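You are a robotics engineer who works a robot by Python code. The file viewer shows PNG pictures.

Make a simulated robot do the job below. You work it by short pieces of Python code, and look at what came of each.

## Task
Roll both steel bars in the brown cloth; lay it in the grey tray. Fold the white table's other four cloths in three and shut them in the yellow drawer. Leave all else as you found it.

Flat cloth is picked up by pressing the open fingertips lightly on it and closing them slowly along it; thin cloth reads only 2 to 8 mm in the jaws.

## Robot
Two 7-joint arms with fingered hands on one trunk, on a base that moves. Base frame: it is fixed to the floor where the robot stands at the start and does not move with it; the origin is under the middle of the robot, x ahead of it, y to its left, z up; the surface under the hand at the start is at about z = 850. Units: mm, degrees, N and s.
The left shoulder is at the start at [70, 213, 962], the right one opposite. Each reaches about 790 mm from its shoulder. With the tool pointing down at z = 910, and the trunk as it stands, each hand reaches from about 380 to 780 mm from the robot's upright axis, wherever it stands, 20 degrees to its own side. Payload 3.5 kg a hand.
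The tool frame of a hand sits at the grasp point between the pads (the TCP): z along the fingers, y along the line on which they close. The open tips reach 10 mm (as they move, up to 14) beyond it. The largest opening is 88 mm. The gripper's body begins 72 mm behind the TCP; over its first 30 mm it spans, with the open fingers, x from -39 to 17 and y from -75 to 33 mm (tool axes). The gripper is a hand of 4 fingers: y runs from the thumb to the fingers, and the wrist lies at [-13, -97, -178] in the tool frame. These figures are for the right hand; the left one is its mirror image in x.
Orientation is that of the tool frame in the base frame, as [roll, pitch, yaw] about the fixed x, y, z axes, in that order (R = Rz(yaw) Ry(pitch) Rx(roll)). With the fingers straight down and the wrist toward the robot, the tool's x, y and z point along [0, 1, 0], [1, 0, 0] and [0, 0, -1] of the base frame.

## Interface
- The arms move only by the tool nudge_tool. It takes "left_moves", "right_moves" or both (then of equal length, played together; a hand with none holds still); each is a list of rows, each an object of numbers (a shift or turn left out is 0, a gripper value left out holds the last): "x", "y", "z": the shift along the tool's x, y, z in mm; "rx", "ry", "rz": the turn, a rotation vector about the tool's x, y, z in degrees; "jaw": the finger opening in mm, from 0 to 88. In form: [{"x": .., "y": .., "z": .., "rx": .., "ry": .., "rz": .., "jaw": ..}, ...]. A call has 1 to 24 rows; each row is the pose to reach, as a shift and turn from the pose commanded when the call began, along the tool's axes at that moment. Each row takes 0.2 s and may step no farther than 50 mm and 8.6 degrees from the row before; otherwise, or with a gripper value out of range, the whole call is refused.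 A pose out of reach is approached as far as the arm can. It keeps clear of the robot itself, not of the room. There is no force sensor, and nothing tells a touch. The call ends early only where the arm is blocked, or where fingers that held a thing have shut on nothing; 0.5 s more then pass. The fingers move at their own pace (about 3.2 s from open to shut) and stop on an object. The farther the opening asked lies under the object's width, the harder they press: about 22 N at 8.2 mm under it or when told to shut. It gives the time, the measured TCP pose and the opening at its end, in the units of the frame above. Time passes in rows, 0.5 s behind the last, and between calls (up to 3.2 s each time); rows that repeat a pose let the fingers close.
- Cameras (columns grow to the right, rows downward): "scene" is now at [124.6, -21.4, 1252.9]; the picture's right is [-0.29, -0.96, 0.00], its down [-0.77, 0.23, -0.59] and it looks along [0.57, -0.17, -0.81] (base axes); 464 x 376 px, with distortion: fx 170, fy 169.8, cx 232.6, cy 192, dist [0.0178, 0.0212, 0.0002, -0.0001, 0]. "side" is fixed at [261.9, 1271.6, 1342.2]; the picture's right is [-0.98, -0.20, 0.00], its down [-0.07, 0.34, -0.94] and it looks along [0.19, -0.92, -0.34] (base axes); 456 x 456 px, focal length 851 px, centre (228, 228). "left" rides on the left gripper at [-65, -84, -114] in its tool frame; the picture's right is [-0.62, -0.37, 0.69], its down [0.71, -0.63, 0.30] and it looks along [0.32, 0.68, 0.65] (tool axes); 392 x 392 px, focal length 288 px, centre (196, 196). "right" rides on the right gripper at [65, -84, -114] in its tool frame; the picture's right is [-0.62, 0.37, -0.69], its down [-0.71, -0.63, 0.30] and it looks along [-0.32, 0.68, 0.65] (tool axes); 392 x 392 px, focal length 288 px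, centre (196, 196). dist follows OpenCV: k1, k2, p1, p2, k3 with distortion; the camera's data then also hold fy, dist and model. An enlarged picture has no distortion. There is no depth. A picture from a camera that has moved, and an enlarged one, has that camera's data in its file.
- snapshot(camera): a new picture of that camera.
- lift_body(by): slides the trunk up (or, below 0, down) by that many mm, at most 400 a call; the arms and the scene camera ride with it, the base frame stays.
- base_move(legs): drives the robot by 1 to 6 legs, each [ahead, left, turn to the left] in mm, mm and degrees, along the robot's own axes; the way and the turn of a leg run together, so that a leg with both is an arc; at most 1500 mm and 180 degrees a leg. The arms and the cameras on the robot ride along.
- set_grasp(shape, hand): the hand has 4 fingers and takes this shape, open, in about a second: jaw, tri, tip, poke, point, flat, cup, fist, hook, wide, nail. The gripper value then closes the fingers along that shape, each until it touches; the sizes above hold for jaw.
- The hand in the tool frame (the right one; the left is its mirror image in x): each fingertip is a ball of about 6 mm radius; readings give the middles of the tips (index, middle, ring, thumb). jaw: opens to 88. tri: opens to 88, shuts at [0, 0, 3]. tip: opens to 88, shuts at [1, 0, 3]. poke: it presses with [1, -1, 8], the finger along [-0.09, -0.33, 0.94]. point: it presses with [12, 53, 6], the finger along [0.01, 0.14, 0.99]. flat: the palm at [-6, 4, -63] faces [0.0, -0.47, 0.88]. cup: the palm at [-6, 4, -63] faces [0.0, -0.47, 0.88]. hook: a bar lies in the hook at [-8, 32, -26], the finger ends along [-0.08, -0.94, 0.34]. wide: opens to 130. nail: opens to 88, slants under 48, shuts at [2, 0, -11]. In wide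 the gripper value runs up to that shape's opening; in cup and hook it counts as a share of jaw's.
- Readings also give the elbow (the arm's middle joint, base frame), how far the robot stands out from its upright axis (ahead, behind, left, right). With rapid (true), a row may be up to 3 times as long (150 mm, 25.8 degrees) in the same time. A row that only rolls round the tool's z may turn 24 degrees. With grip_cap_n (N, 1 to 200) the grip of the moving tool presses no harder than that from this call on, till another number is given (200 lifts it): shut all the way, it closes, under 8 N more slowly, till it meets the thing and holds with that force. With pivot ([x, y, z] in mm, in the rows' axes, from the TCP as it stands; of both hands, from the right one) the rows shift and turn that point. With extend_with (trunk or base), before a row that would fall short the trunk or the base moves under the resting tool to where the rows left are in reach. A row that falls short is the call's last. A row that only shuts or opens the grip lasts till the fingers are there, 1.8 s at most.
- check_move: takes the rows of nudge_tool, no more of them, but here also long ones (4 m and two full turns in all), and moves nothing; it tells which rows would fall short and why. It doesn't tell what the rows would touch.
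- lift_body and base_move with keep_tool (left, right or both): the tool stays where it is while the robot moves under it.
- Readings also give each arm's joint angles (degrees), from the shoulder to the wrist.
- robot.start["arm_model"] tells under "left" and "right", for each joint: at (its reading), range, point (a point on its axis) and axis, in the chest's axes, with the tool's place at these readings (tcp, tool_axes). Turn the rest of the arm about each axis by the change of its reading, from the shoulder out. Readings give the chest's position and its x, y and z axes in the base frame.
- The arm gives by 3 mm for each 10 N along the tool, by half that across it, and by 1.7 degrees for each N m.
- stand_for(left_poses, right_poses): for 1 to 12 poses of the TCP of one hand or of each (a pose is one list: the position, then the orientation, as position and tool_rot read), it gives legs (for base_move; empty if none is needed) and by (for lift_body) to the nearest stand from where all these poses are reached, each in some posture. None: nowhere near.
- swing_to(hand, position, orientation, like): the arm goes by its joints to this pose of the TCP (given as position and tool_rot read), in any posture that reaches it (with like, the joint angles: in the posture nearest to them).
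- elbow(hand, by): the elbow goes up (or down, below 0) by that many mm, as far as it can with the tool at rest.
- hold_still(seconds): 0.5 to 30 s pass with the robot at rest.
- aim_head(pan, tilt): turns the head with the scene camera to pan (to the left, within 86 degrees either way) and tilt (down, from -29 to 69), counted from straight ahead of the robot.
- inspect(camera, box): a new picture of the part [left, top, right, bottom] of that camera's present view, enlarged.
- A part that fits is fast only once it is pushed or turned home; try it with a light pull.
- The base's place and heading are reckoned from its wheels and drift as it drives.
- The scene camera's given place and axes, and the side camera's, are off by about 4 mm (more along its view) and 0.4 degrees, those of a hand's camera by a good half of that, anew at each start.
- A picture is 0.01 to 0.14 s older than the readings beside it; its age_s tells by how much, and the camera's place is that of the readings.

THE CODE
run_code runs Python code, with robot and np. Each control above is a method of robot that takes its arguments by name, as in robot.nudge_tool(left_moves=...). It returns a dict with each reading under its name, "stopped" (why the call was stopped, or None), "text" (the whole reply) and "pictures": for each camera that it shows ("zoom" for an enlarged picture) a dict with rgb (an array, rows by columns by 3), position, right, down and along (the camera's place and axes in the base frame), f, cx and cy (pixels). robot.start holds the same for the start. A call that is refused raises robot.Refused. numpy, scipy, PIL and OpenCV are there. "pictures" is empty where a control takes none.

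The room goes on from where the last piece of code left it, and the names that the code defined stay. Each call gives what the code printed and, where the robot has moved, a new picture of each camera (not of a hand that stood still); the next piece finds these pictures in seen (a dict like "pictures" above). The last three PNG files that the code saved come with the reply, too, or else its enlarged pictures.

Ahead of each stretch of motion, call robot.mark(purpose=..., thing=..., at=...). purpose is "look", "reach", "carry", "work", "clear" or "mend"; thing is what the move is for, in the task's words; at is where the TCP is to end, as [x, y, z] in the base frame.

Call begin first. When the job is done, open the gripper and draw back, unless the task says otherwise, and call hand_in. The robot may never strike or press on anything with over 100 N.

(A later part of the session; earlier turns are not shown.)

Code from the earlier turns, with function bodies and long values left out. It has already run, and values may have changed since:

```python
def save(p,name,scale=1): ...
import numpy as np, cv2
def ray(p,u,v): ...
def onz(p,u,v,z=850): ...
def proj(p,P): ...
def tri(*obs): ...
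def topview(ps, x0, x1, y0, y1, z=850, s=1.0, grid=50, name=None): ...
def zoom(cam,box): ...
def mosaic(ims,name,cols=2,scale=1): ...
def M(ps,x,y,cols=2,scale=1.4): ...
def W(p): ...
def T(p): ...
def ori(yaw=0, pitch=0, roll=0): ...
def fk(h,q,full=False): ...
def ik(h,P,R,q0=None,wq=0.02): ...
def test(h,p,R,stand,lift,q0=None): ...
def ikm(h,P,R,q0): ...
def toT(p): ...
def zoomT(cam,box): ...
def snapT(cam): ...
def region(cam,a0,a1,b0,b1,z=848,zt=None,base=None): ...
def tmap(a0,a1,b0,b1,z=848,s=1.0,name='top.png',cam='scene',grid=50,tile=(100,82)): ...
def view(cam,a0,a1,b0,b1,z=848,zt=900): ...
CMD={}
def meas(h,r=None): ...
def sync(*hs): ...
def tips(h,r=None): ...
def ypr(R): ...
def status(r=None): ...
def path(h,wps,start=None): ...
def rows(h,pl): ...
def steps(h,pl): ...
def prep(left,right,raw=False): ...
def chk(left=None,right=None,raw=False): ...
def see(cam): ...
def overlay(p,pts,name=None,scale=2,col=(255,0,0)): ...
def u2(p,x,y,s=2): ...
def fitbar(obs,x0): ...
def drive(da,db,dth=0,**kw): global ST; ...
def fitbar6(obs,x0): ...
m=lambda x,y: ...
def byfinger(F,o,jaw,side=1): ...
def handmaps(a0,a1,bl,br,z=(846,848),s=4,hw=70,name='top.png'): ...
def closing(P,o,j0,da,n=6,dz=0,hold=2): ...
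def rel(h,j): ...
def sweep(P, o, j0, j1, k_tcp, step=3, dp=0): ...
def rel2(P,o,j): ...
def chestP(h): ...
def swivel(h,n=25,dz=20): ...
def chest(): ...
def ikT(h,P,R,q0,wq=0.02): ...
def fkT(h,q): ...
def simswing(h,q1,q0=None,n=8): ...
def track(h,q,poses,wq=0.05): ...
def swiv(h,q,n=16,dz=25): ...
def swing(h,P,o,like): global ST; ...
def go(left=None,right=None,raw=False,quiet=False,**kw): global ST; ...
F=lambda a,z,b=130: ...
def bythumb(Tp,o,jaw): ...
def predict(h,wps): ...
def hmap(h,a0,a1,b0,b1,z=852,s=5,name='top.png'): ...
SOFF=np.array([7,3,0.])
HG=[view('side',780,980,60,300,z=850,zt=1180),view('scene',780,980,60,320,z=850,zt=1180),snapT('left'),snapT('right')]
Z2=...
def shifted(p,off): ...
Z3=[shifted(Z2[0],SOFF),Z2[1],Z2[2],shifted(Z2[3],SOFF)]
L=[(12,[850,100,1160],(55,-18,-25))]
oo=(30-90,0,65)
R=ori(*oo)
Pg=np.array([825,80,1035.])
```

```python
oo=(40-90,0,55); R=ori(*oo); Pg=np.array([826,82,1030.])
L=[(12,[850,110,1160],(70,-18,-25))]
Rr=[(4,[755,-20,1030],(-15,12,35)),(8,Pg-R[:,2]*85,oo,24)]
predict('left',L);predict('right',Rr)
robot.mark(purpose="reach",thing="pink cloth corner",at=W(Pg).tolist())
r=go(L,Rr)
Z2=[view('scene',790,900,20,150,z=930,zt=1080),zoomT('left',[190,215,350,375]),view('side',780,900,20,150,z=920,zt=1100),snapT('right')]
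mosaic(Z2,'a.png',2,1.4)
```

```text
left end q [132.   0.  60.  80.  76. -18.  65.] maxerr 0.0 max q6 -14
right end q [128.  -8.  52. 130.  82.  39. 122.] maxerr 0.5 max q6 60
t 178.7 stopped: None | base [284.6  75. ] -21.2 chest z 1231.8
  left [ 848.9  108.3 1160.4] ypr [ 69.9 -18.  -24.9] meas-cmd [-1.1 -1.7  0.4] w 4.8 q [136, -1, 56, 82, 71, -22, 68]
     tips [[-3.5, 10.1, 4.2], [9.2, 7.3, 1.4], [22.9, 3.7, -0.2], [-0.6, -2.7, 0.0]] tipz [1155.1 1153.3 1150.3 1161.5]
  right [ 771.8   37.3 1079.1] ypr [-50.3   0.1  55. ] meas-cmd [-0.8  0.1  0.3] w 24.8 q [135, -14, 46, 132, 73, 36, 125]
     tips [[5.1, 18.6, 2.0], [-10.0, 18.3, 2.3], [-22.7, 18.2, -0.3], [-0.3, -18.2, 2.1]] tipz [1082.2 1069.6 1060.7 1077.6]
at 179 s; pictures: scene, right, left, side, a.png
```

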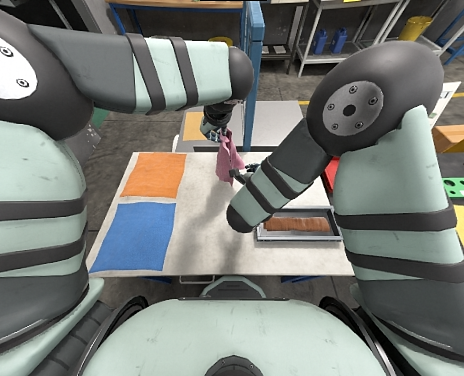

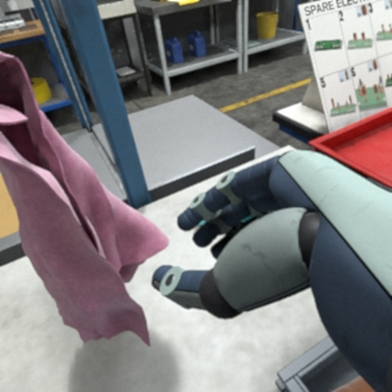

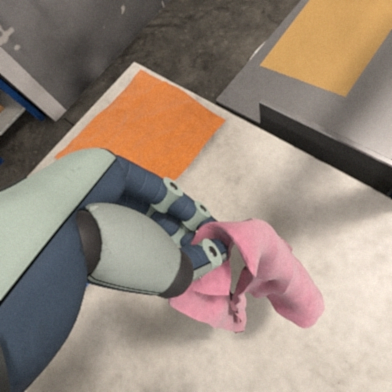

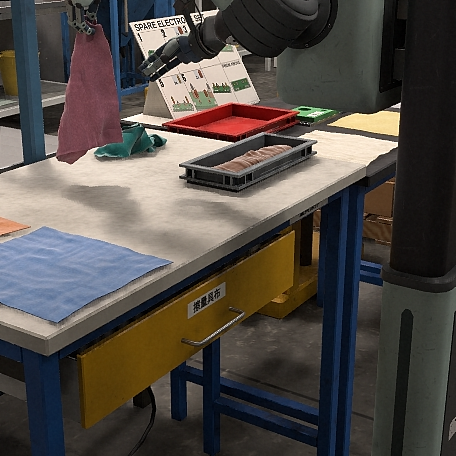

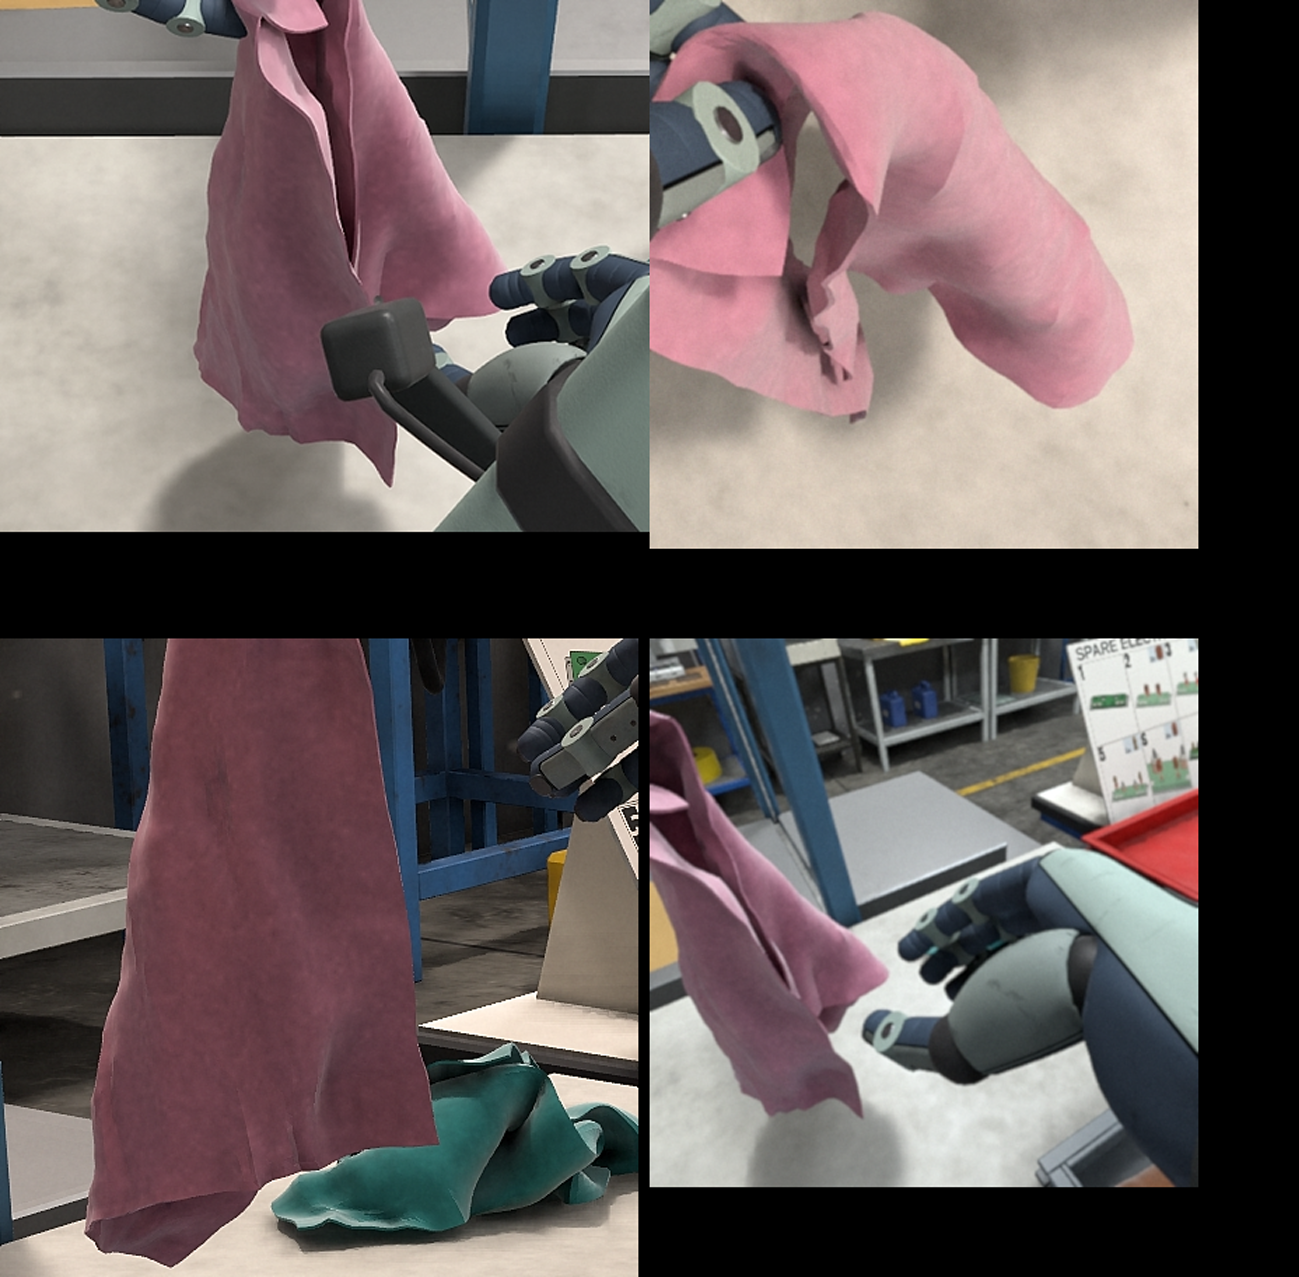

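```python
Z2=[shifted(view('scene',800,850,60,120,z=990,zt=1110),SOFF),zoomT('right',[10,130,170,290]),zoomT('left',[205,265,275,345])]
mosaic(Z2,'a.png',2,1.4)
```

```text
at 182 s; pictures: a.png
```

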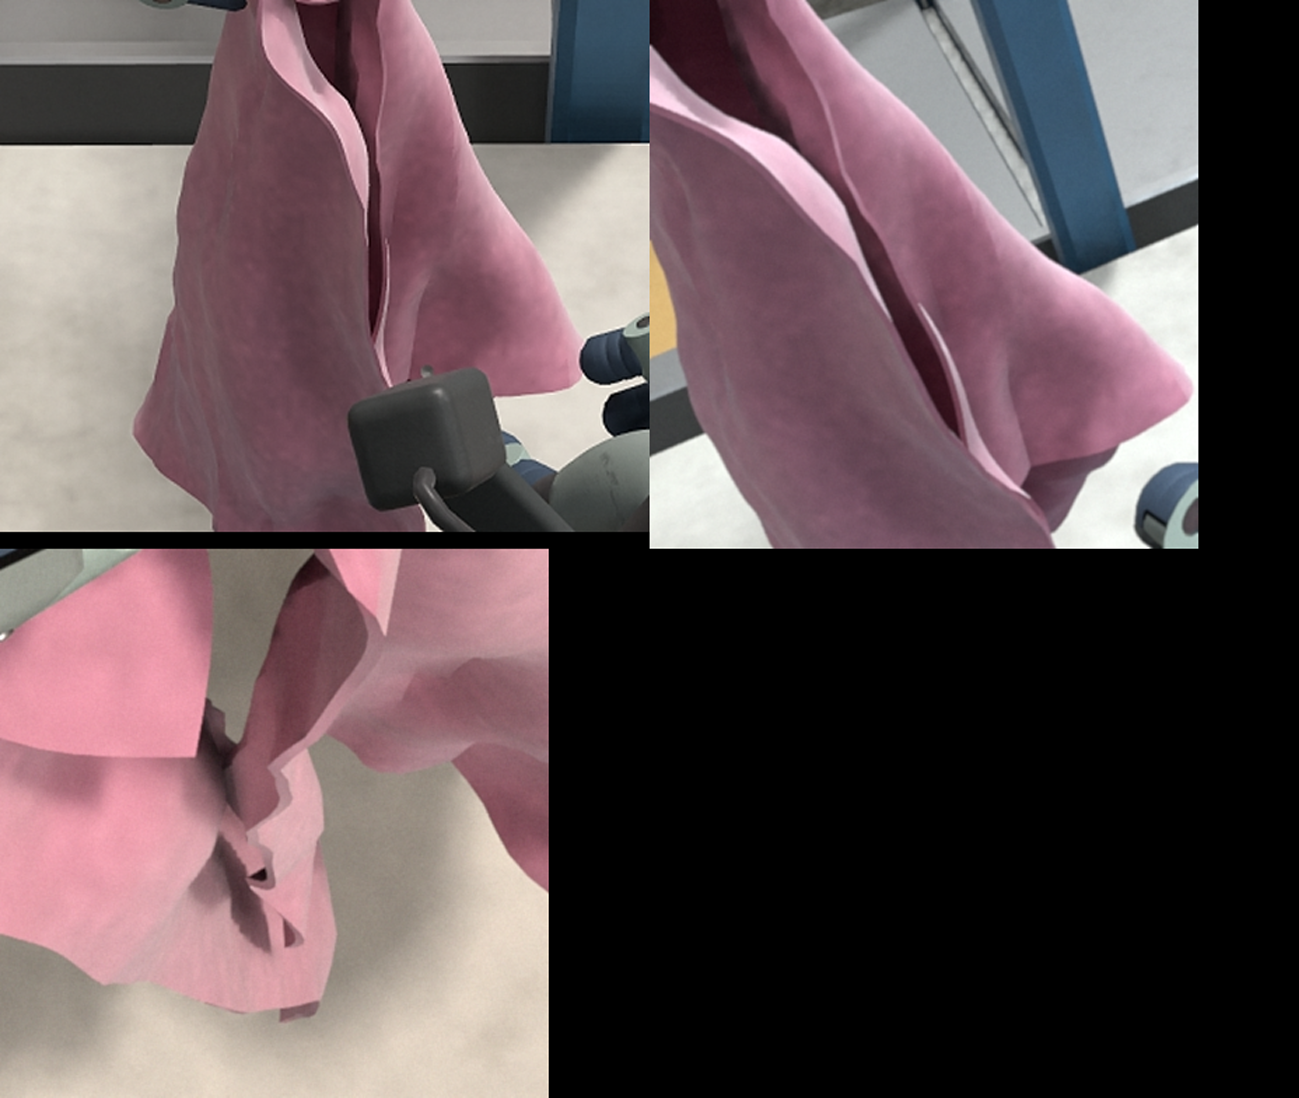

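```python
def polyd(uv,poly):
    poly=np.array(poly,float); best=np.full(len(uv),1e9)
    for A_,B_ in zip(poly[:-1],poly[1:]):
        d=B_-A_; t=np.clip(((uv-A_)@d)/(d@d),0,1); best=np.minimum(best,np.linalg.norm(uv-(A_+t[:,None]*d),axis=1))
    return best
def curve3(ps,ref,others,rng=(80,400),scale=1.4,cols=2):
    for pt in ref:
        o_,d_=ray(*M(ps,*pt,cols,scale)); ts=np.arange(*rng,0.5); X=o_+ts[:,None]*d_; cost=0
        for poly in others:
            p=M(ps,*poly[0],cols,scale)[0]; pl=[M(ps,*q,cols,scale)[1:] for q in poly]
            dist=np.linalg.norm(X-p['position'],axis=1); cost=cost+(polyd(proj(p,X),pl)*dist/p['f'])**2
        k=np.nanargmin(cost); print(pt,X[k].round(),np.sqrt(cost[k]).round(1))
print('right flap')
curve3(Z2,[(830,100),(838,170),(880,245),(920,305),(955,390),(975,455),(1025,495)],[[(383,0),(383,50),(377,130),(385,235),(383,320),(378,350),(390,385),(400,420)],[(385,630),(340,700),(270,768),(285,800),(250,835),(270,880),(290,945)]])
print('left flap')
curve3(Z2,[(750,160),(850,260),(900,350),(960,440),(1030,505)],[[(265,40),(300,100),(345,160),(365,250),(372,345),(390,390),(420,450)],[(0,935),(105,985),(150,980),(250,1012),(320,1000),(335,940)]])
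print(tips('right').round())
```

```text
right flap
(830, 100) [ 823.   74. 1123.] 34.0
(838, 170) [ 822.   78. 1112.] 33.5
(880, 245) [ 822.   77. 1096.] 28.0
(920, 305) [ 823.   76. 1080.] 21.8
(955, 390) [ 822.   77. 1059.] 16.2
(975, 455) [ 820.   79. 1042.] 12.5
(1025, 495) [ 820.   73. 1024.] 9.0
left flap
(750, 160) [ 745.   77. 1159.] 23.7
(850, 260) [ 740.   73. 1151.] 17.3
(900, 350) [ 736.   73. 1145.] 12.2
(960, 440) [896.  87. 970.] 4.0
(1030, 505) [ 726.   69. 1135.] 10.5
[[ 787.   26. 1082.]
 [ 781.   21. 1070.]
 [ 773.   15. 1061.]
 [ 761.   52. 1078.]]
at 182 s; pictures: none, as the robot has not moved
```

```python
Lp=[(385,630),(340,700),(270,768),(285,800),(250,835),(270,880),(290,945)]
Sp=[(383,0),(383,50),(377,130),(385,235),(383,320),(378,350),(390,385),(400,420)]
Rp=[(790,20),(830,100),(838,170),(880,245),(920,305),(955,390),(975,455),(1025,495),(1060,540)]
print('left-scene'); curve3(Z2,Lp,[Sp])
print('left-right'); curve3(Z2,Lp,[Rp])
print('right-scene'); curve3(Z2,Rp[1:-1],[Sp])
for p in Z2: print(p['position'].round(),p['age_s'])
```

```text
left-scene
(385, 630) [863. 102. 958.] 26.5
(340, 700) [849.  99. 975.] 24.3
(270, 768) [834.  99. 995.] 25.9
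(285, 800) [832.  95. 995.] 20.4
(250, 835) [ 825.   95. 1004.] 21.2
(270, 880) [ 823.   89. 1006.] 14.0
(290, 945) [ 818.   81. 1010.] 5.5
left-right
(385, 630) [ 856.   89. 1092.] 10.6
(340, 700) [ 848.   88. 1097.] 9.9
(270, 768) [ 838.   89. 1103.] 11.8
(285, 800) [ 837.   86. 1103.] 8.2
(250, 835) [ 832.   86. 1106.] 9.1
(270, 880) [ 830.   82. 1107.] 4.4
(290, 945) [ 826.   77. 1098.] 0.0
right-scene
(830, 100) [ 746.   70. 1161.] 16.0
(838, 170) [ 744.   72. 1157.] 15.5
(880, 245) [ 741.   71. 1151.] 12.3
(920, 305) [ 738.   70. 1147.] 9.1
(955, 390) [ 733.   70. 1142.] 6.3
(975, 455) [ 729.   71. 1138.] 4.7
(1025, 495) [ 726.   69. 1135.] 0.6
[ 416.   76. 1518.] 0.029
[ 675.   66. 1196.] 0.023
[ 846.   68. 1310.] 0.046
at 182 s; pictures: none, as the robot has not moved
```

```python
Rr=[(3,[810,58,1080],None,18),(2,[824,69,1068]),(2,[836,80,1056])]
r=go(None,Rr)
Z2=[shifted(view('scene',800,860,50,120,z=990,zt=1110),SOFF),zoomT('right',[90,150,260,320]),zoomT('left',[190,235,320,365]),view('side',780,900,20,150,z=980,zt=1100)]
mosaic(Z2,'a.png',2,1.4)
```

```text
t 184.3 stopped: None | base [284.6  75. ] -21.2 chest z 1231.6
  left [ 849.2  108.5 1160.3] ypr [ 69.8 -18.  -24.8] meas-cmd [-0.8 -1.5  0.3] w 4.8 q [136, -1, 56, 83, 71, -22, 68]
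     tips [[-3.5, 10.1, 4.2], [9.2, 7.3, 1.4], [22.9, 3.7, -0.2], [-0.6, -2.7, 0.0]] tipz [1154.9 1153.2 1150.2 1161.4]
  right [ 835.7   79.9 1056.4] ypr [-50.2   0.1  54.9] meas-cmd [-0.3 -0.1  0.4] w 18.1 q [125, -12, 46, 111, 67, 37, 105]
     tips [[5.3, 15.7, 2.6], [-9.0, 15.0, 3.4], [-22.9, 14.8, 0.3], [-0.5, -15.9, 2.3]] tipz [1059.3 1047.1 1037.5 1054.6]
at 185 s; pictures: scene, right, side, a.png
```

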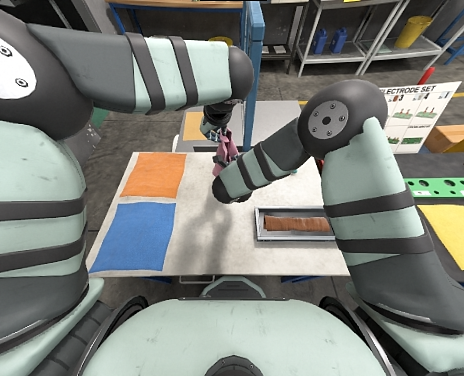

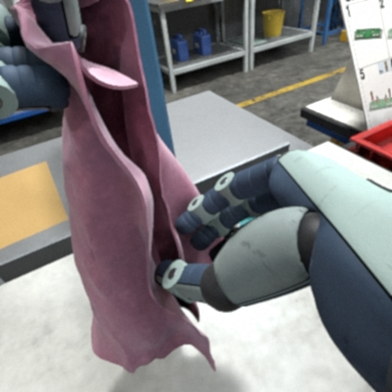

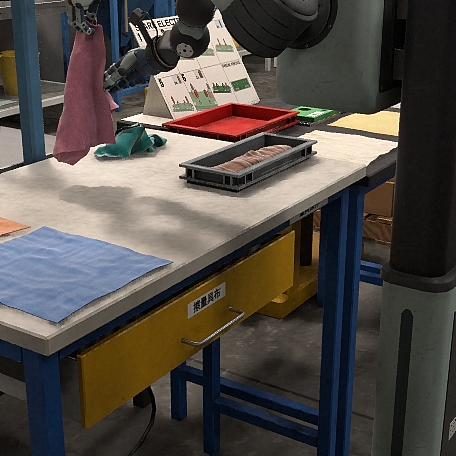

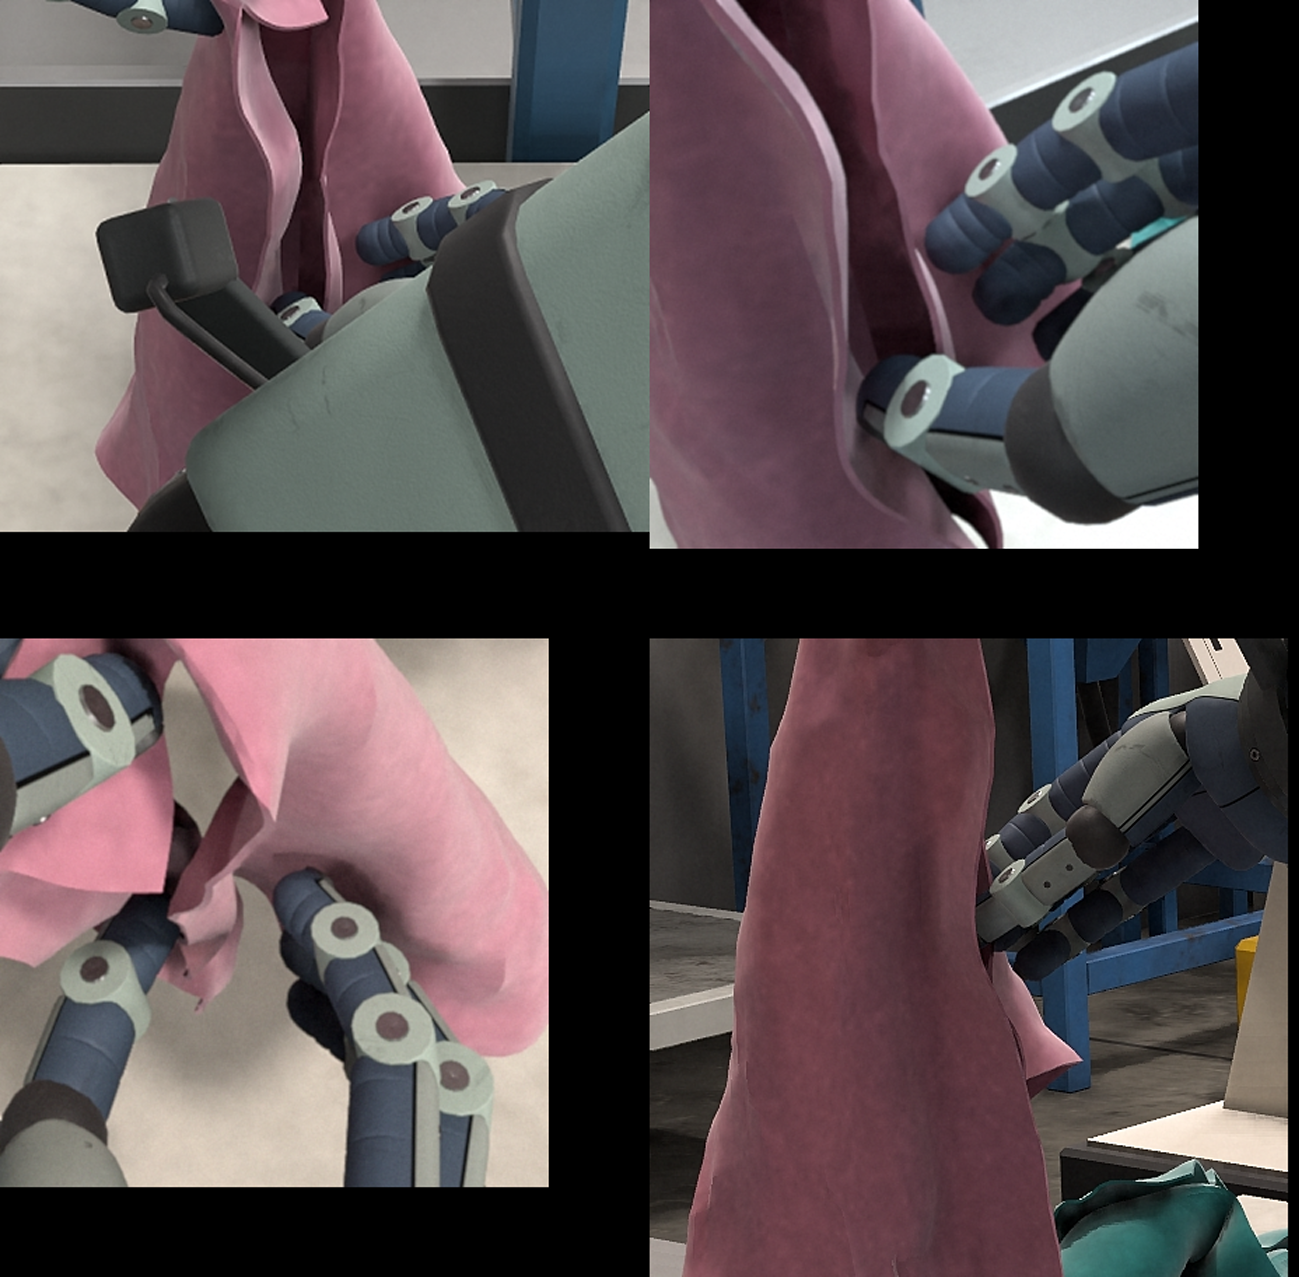

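```python
print('P2',tri(M(Z2,1082,1062),M(Z2,200,1010)))
r=go(None,[(2,[840,85,1040]),(2,[840,86,1027])])
Z2=[shifted(view('scene',800,860,50,120,z=990,zt=1110),SOFF),zoomT('right',[90,150,260,320]),zoomT('left',[190,235,320,365]),view('side',780,900,20,150,z=980,zt=1100)]
mosaic(Z2,'a.png',2,1.4)
```

```text
P2 (array([ 811. ,   81.5, 1009. ]), [4.7, 4.7])
t 187.3 stopped: None | base [284.6  75. ] -21.2 chest z 1232.2
  left [ 849.3  108.1 1160.2] ypr [ 69.8 -18.  -24.8] meas-cmd [-0.7 -1.9  0.2] w 4.8 q [136, -1, 56, 83, 71, -22, 68]
     tips [[-3.5, 10.1, 4.2], [9.2, 7.3, 1.4], [22.9, 3.7, -0.2], [-0.6, -2.7, 0.0]] tipz [1154.8 1153.1 1150.1 1161.3]
  right [ 840.2   86.  1027.6] ypr [-50.3  -0.2  55.1] meas-cmd [0.2 0.  0.6] w 18.1 q [118, -12, 46, 106, 69, 41, 104]
     tips [[5.3, 15.7, 2.6], [-9.0, 15.0, 3.4], [-22.9, 14.8, 0.3], [-0.5, -15.9, 2.3]] tipz [1030.4 1018.2 1008.6 1025.9]
at 188 s; pictures: scene, right, side, a.png
```

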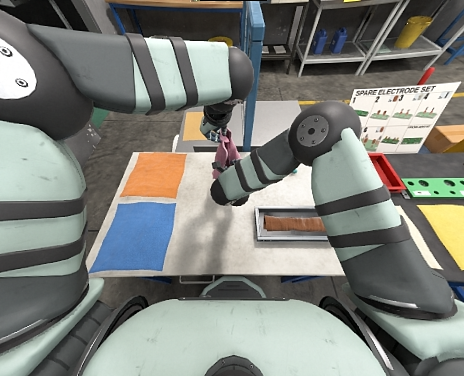

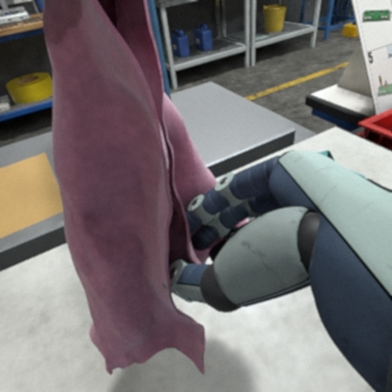

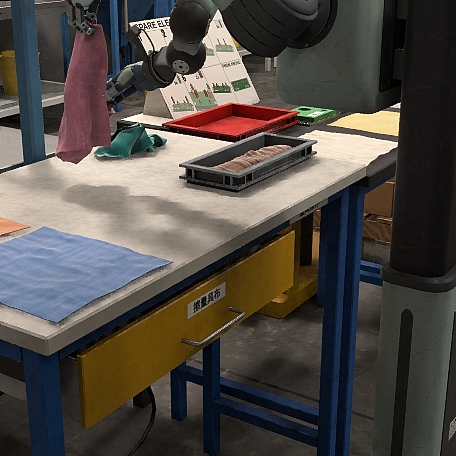

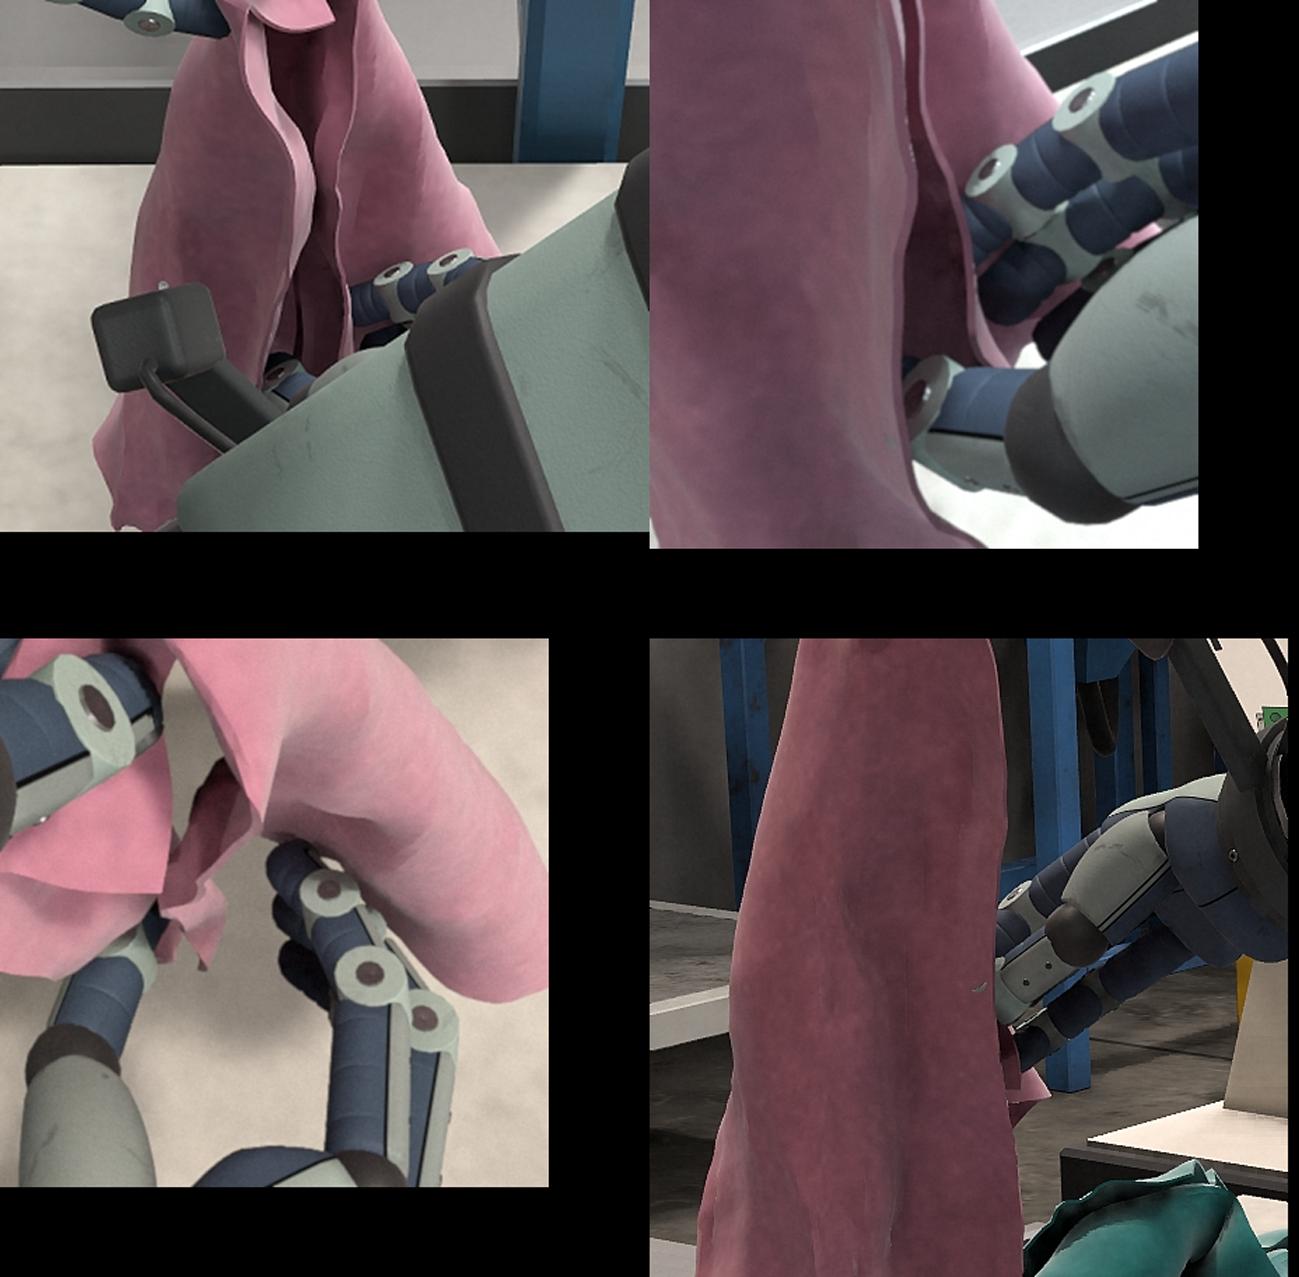

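```python
P,R=CMD['right']
r=go(None,[(4,P-R[:,1]*5+R[:,2]*3,None,(0,)),(3,None)],grip_cap_n=16)
a1=[zoomT('right',[90,150,260,320]),zoomT('left',[190,235,320,365])]
robot.mark(purpose="work",thing="pink cloth, spread out",at=W([850,40,1060]).tolist())
r=go([(5,[852,125,1160],(45,-12,-18))],[(5,[835,45,1050],(-35,0,48))])
mosaic(a1+[view('scene',780,900,0,200,z=950,zt=1170),snapT('right')],'a.png',2,1.4)
```

```text
t 191.9 stopped: None | base [284.6  75. ] -21.2 chest z 1232.1
  left [ 849.   108.4 1160.4] ypr [ 69.9 -18.  -24.9] meas-cmd [-1.  -1.6  0.4] w 4.8 q [136, -1, 56, 83, 71, -22, 68]
     tips [[-3.5, 10.1, 4.2], [9.2, 7.3, 1.4], [22.9, 3.7, -0.2], [-0.6, -2.7, 0.0]] tipz [1155.1 1153.3 1150.3 1161.5]
  right [ 838.3   90.3 1025.9] ypr [-50.2  -0.2  55.1] meas-cmd [-0.4 -1.1  0.6] w 6.3 q [117, -13, 46, 106, 69, 41, 104]
     tips [[4.8, 10.0, 3.5], [-8.6, 7.4, 2.8], [-22.8, 4.9, 0.8], [2.0, -0.6, -1.1]] tipz [1027.8 1017.2 1006.7 1028.2]
t 193.7 stopped: None | base [284.6  75. ] -21.2 chest z 1232.1
  left [ 851.1  124.4 1160.4] ypr [ 45.  -11.9 -18.2] meas-cmd [-0.9 -0.6  0.4] w 4.8 q [139, 4, 51, 87, 61, -20, 41]
     tips [[-3.5, 10.1, 4.2], [9.2, 7.3, 1.4], [22.9, 3.7, -0.2], [-0.6, -2.7, 0.0]] tipz [1155.5 1154.8 1152.8 1161.1]
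  right [ 834.8   44.9 1050.2] ypr [-35.2  -0.1  48.1] meas-cmd [-0.2 -0.1  0.2] w 4.2 q [128, 6, 39, 118, 38, 42, 65]
     tips [[6.7, 8.7, 2.9], [-8.6, 7.4, 2.8], [-22.5, 4.0, -0.6], [0.5, -0.6, 0.1]] tipz [1053.2 1041.9 1033.8 1050.5]
at 194 s; pictures: scene, right, left, side, a.png
```

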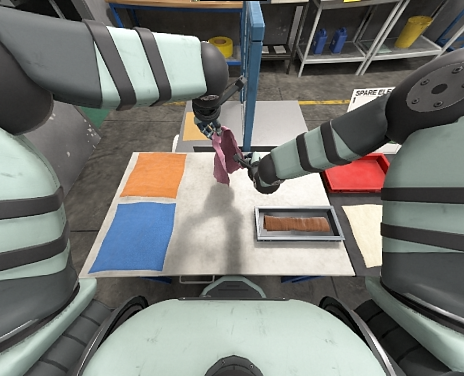

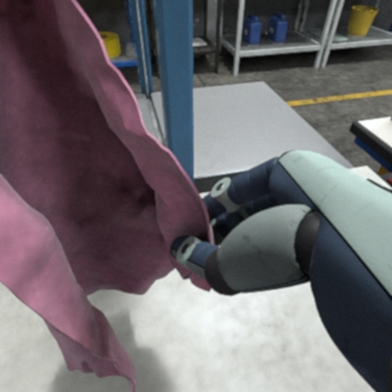

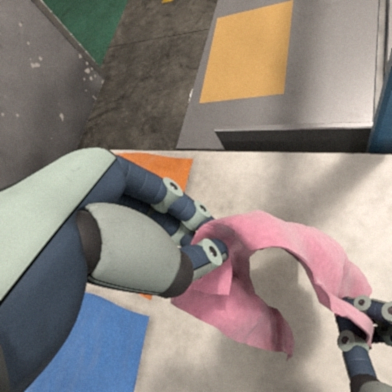

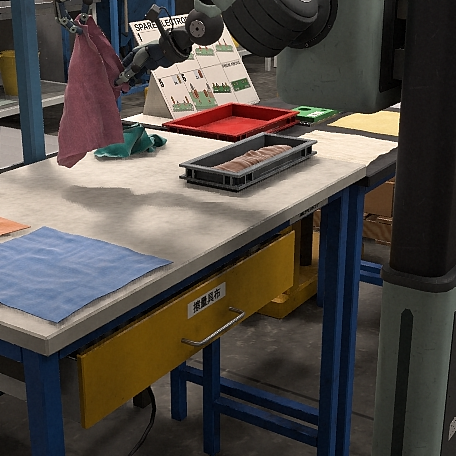

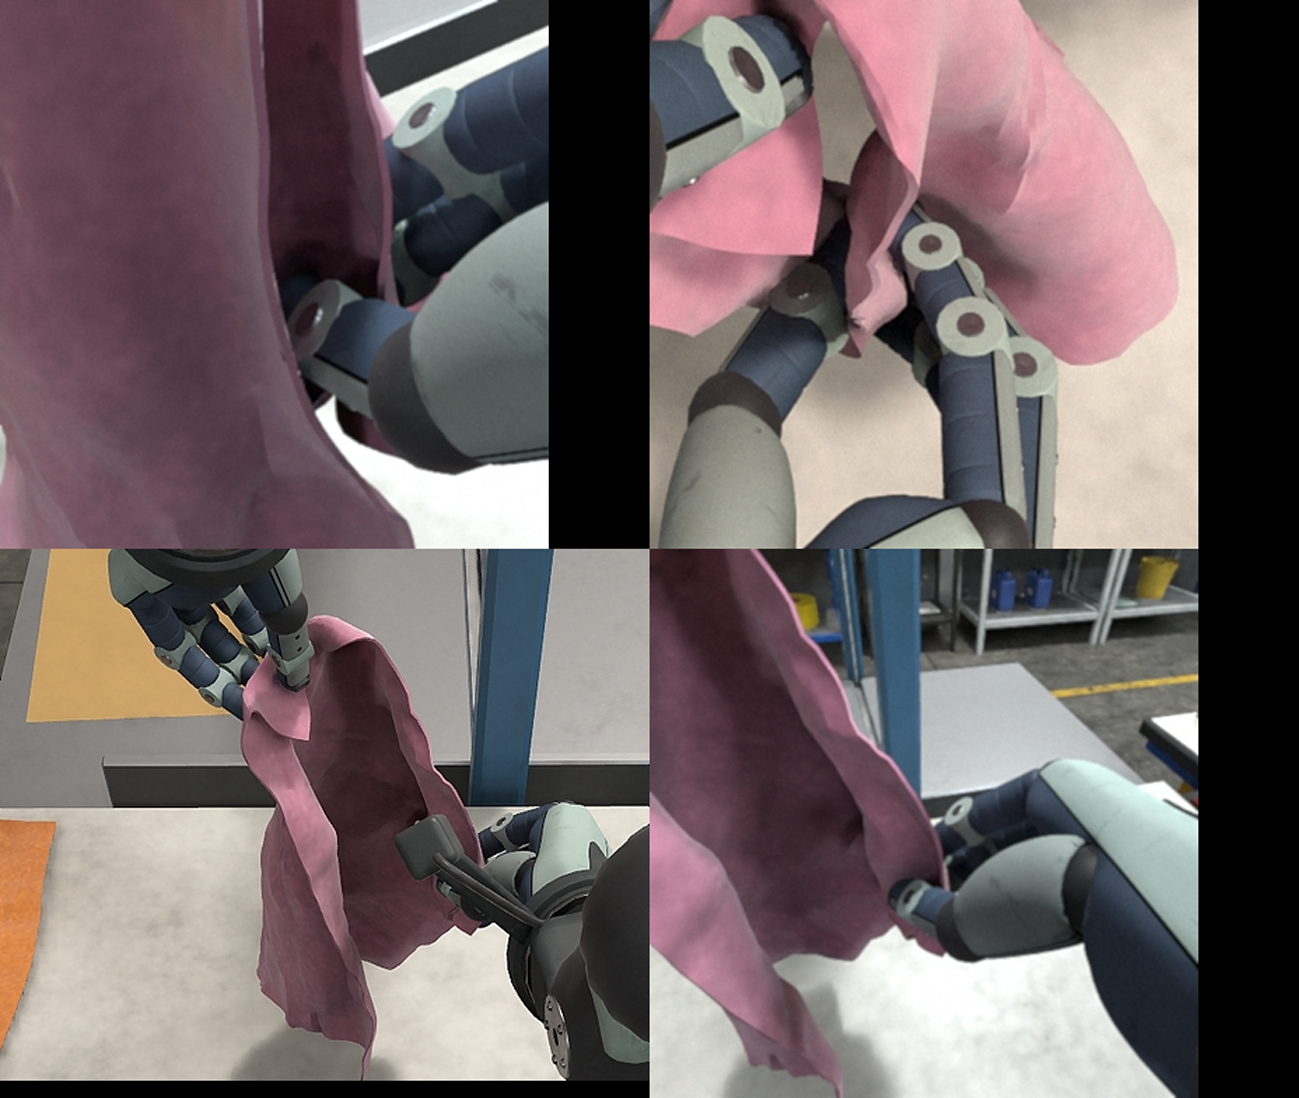

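```python
L=[(4,[865,185,1158],(20,-5,-10)),(6,[885,228,1150],(-8,5,0))]
Rr=[(4,[852,45,1090],(-15,2,35)),(6,[885,56,1145],(8,5,10))]
predict('left',L);predict('right',Rr)
r=go(L,Rr)
HG=[view('side',830,930,20,280,z=860,zt=1180),view('scene',830,930,0,290,z=860,zt=1180),snapT('left'),snapT('right')]
mosaic(HG,'a.png',2,1.4)
```

```text
left end q [142.  21.  34.  96.  32.  -7. -23.] maxerr 0.0 max q6 -7
right end q [141.   2.  32.  91.  19.  -9.   1.] maxerr 0.0 max q6 37
t 198.1 stopped: None | base [284.6  75. ] -21.2 chest z 1232.1
  left [ 884.8  227.7 1149.8] ypr [-8.   5.1 -0.1] meas-cmd [-0.2 -0.3 -0.2] w 4.8 q [143, 21, 34, 97, 32, -6, -22]
     tips [[-3.5, 10.1, 4.2], [9.2, 7.3, 1.4], [22.9, 3.7, -0.2], [-0.6, -2.7, 0.0]] tipz [1146.5 1149.  1150.3 1149.6]
  right [ 884.6   56.7 1145.2] ypr [ 7.7  5.1 10.2] meas-cmd [-0.4  0.7  0.2] w 4.0 q [142, 2, 32, 92, 19, -9, 1]
     tips [[6.7, 8.7, 2.9], [-9.2, 6.1, 3.3], [-22.5, 4.0, -0.6], [0.8, 0.7, 0.6]] tipz [1144.3 1140.9 1142.2 1144.8]
at 199 s; pictures: scene, right, left, side, a.png
```

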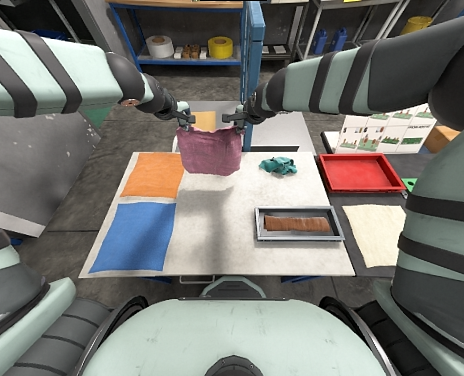

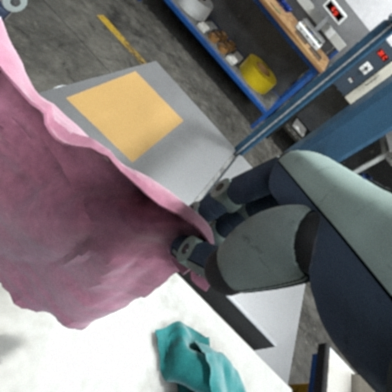

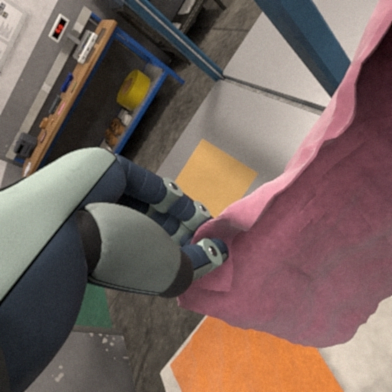

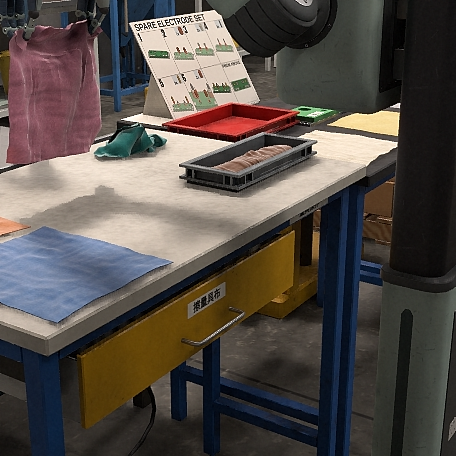

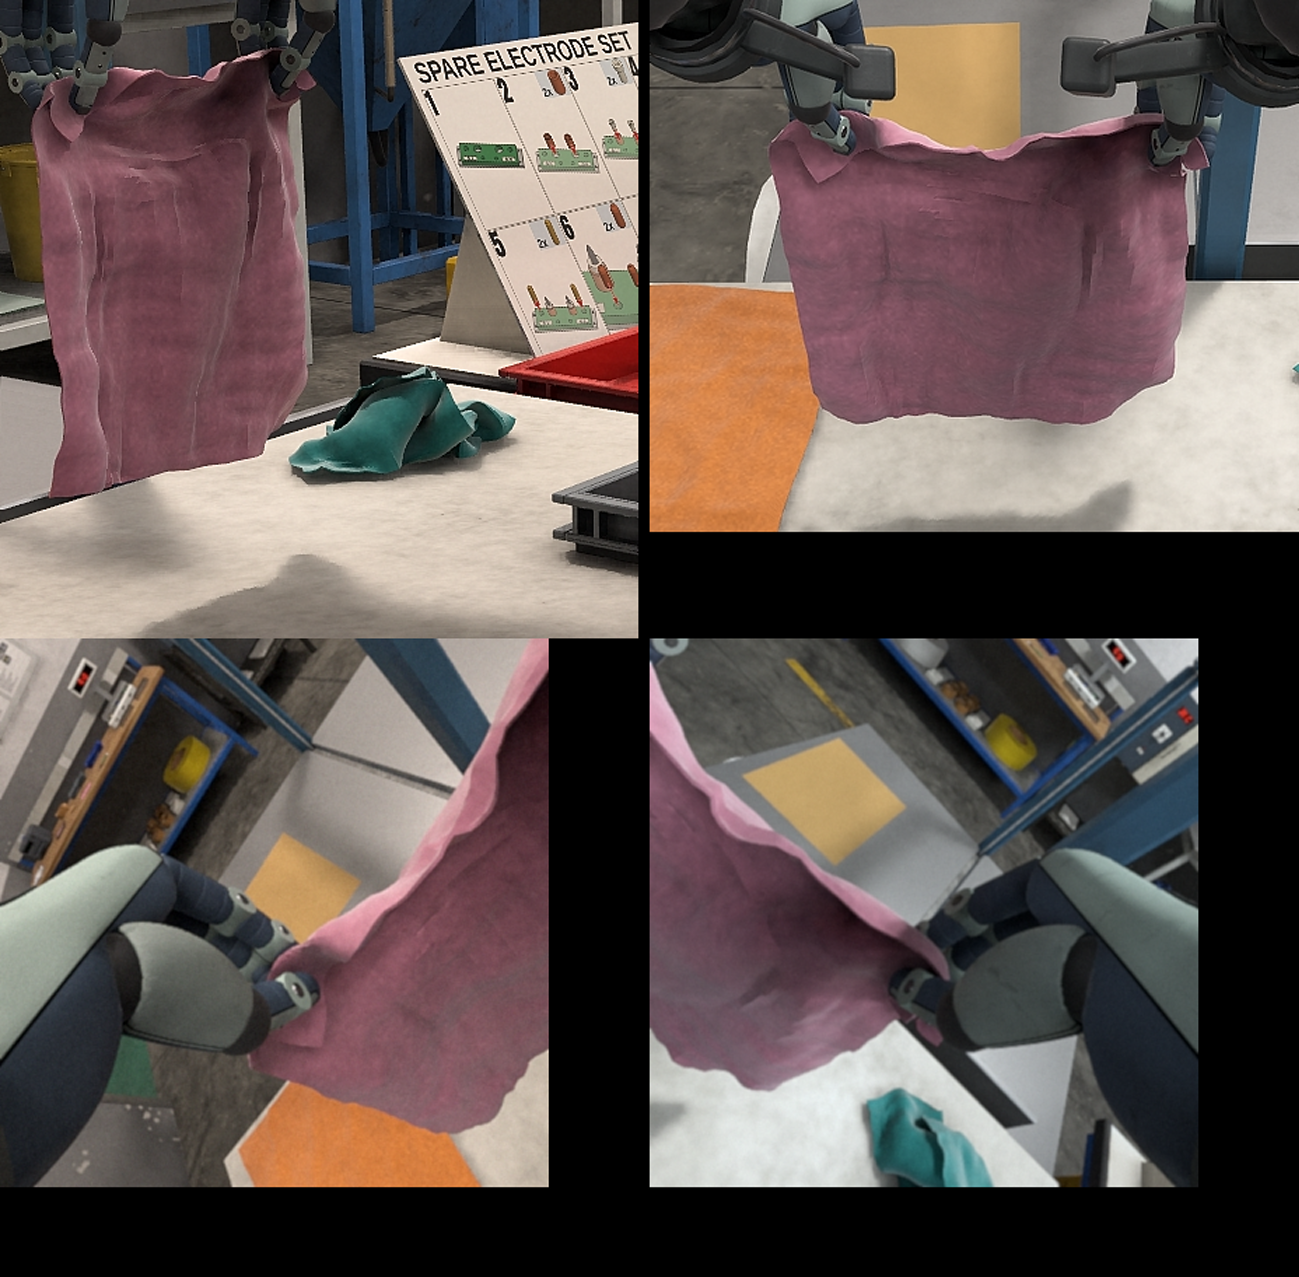

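```python
HS=[HG[0],shifted(HG[1],SOFF),HG[2],HG[3]]
print('BL',tri(M(HS,50,497),M(HS,818,403)))
print('BR',tri(M(HS,305,385),M(HS,1172,378)))
Z2=[view('side',860,940,30,280,z=885,zt=950),shifted(view('scene',860,960,10,290,z=885,zt=950),SOFF)]
mosaic(Z2,'a.png',2,1.4)
# side camera offset from the fingertips
print(tips('left').round(1),tips('right').round(1))
v=view('side',870,900,210,260,z=1130,zt=1170); v2=view('side',870,900,30,80,z=1130,zt=1170)
mosaic([overlay(v,tips('left'),scale=1.4),overlay(v2,tips('right'),scale=1.4)],'b.png')
```

```text
BL (array([875.7, 286.8, 938.6]), [4.2, 4.2])
BR (array([890.7,  49.3, 951.9]), [1.1, 1.1])
[[ 894.6  222.8 1146.5]
 [ 893.4  235.8 1149. ]
 [ 891.6  249.9 1150.3]
 [ 882.1  227.5 1149.6]] [[ 892.4   64.9 1144.3]
 [ 892.2   49.2 1140.9]
 [ 891.9   35.2 1142.2]
 [ 885.2   57.7 1144.8]]
at 202 s; pictures: a.png, b.png
```

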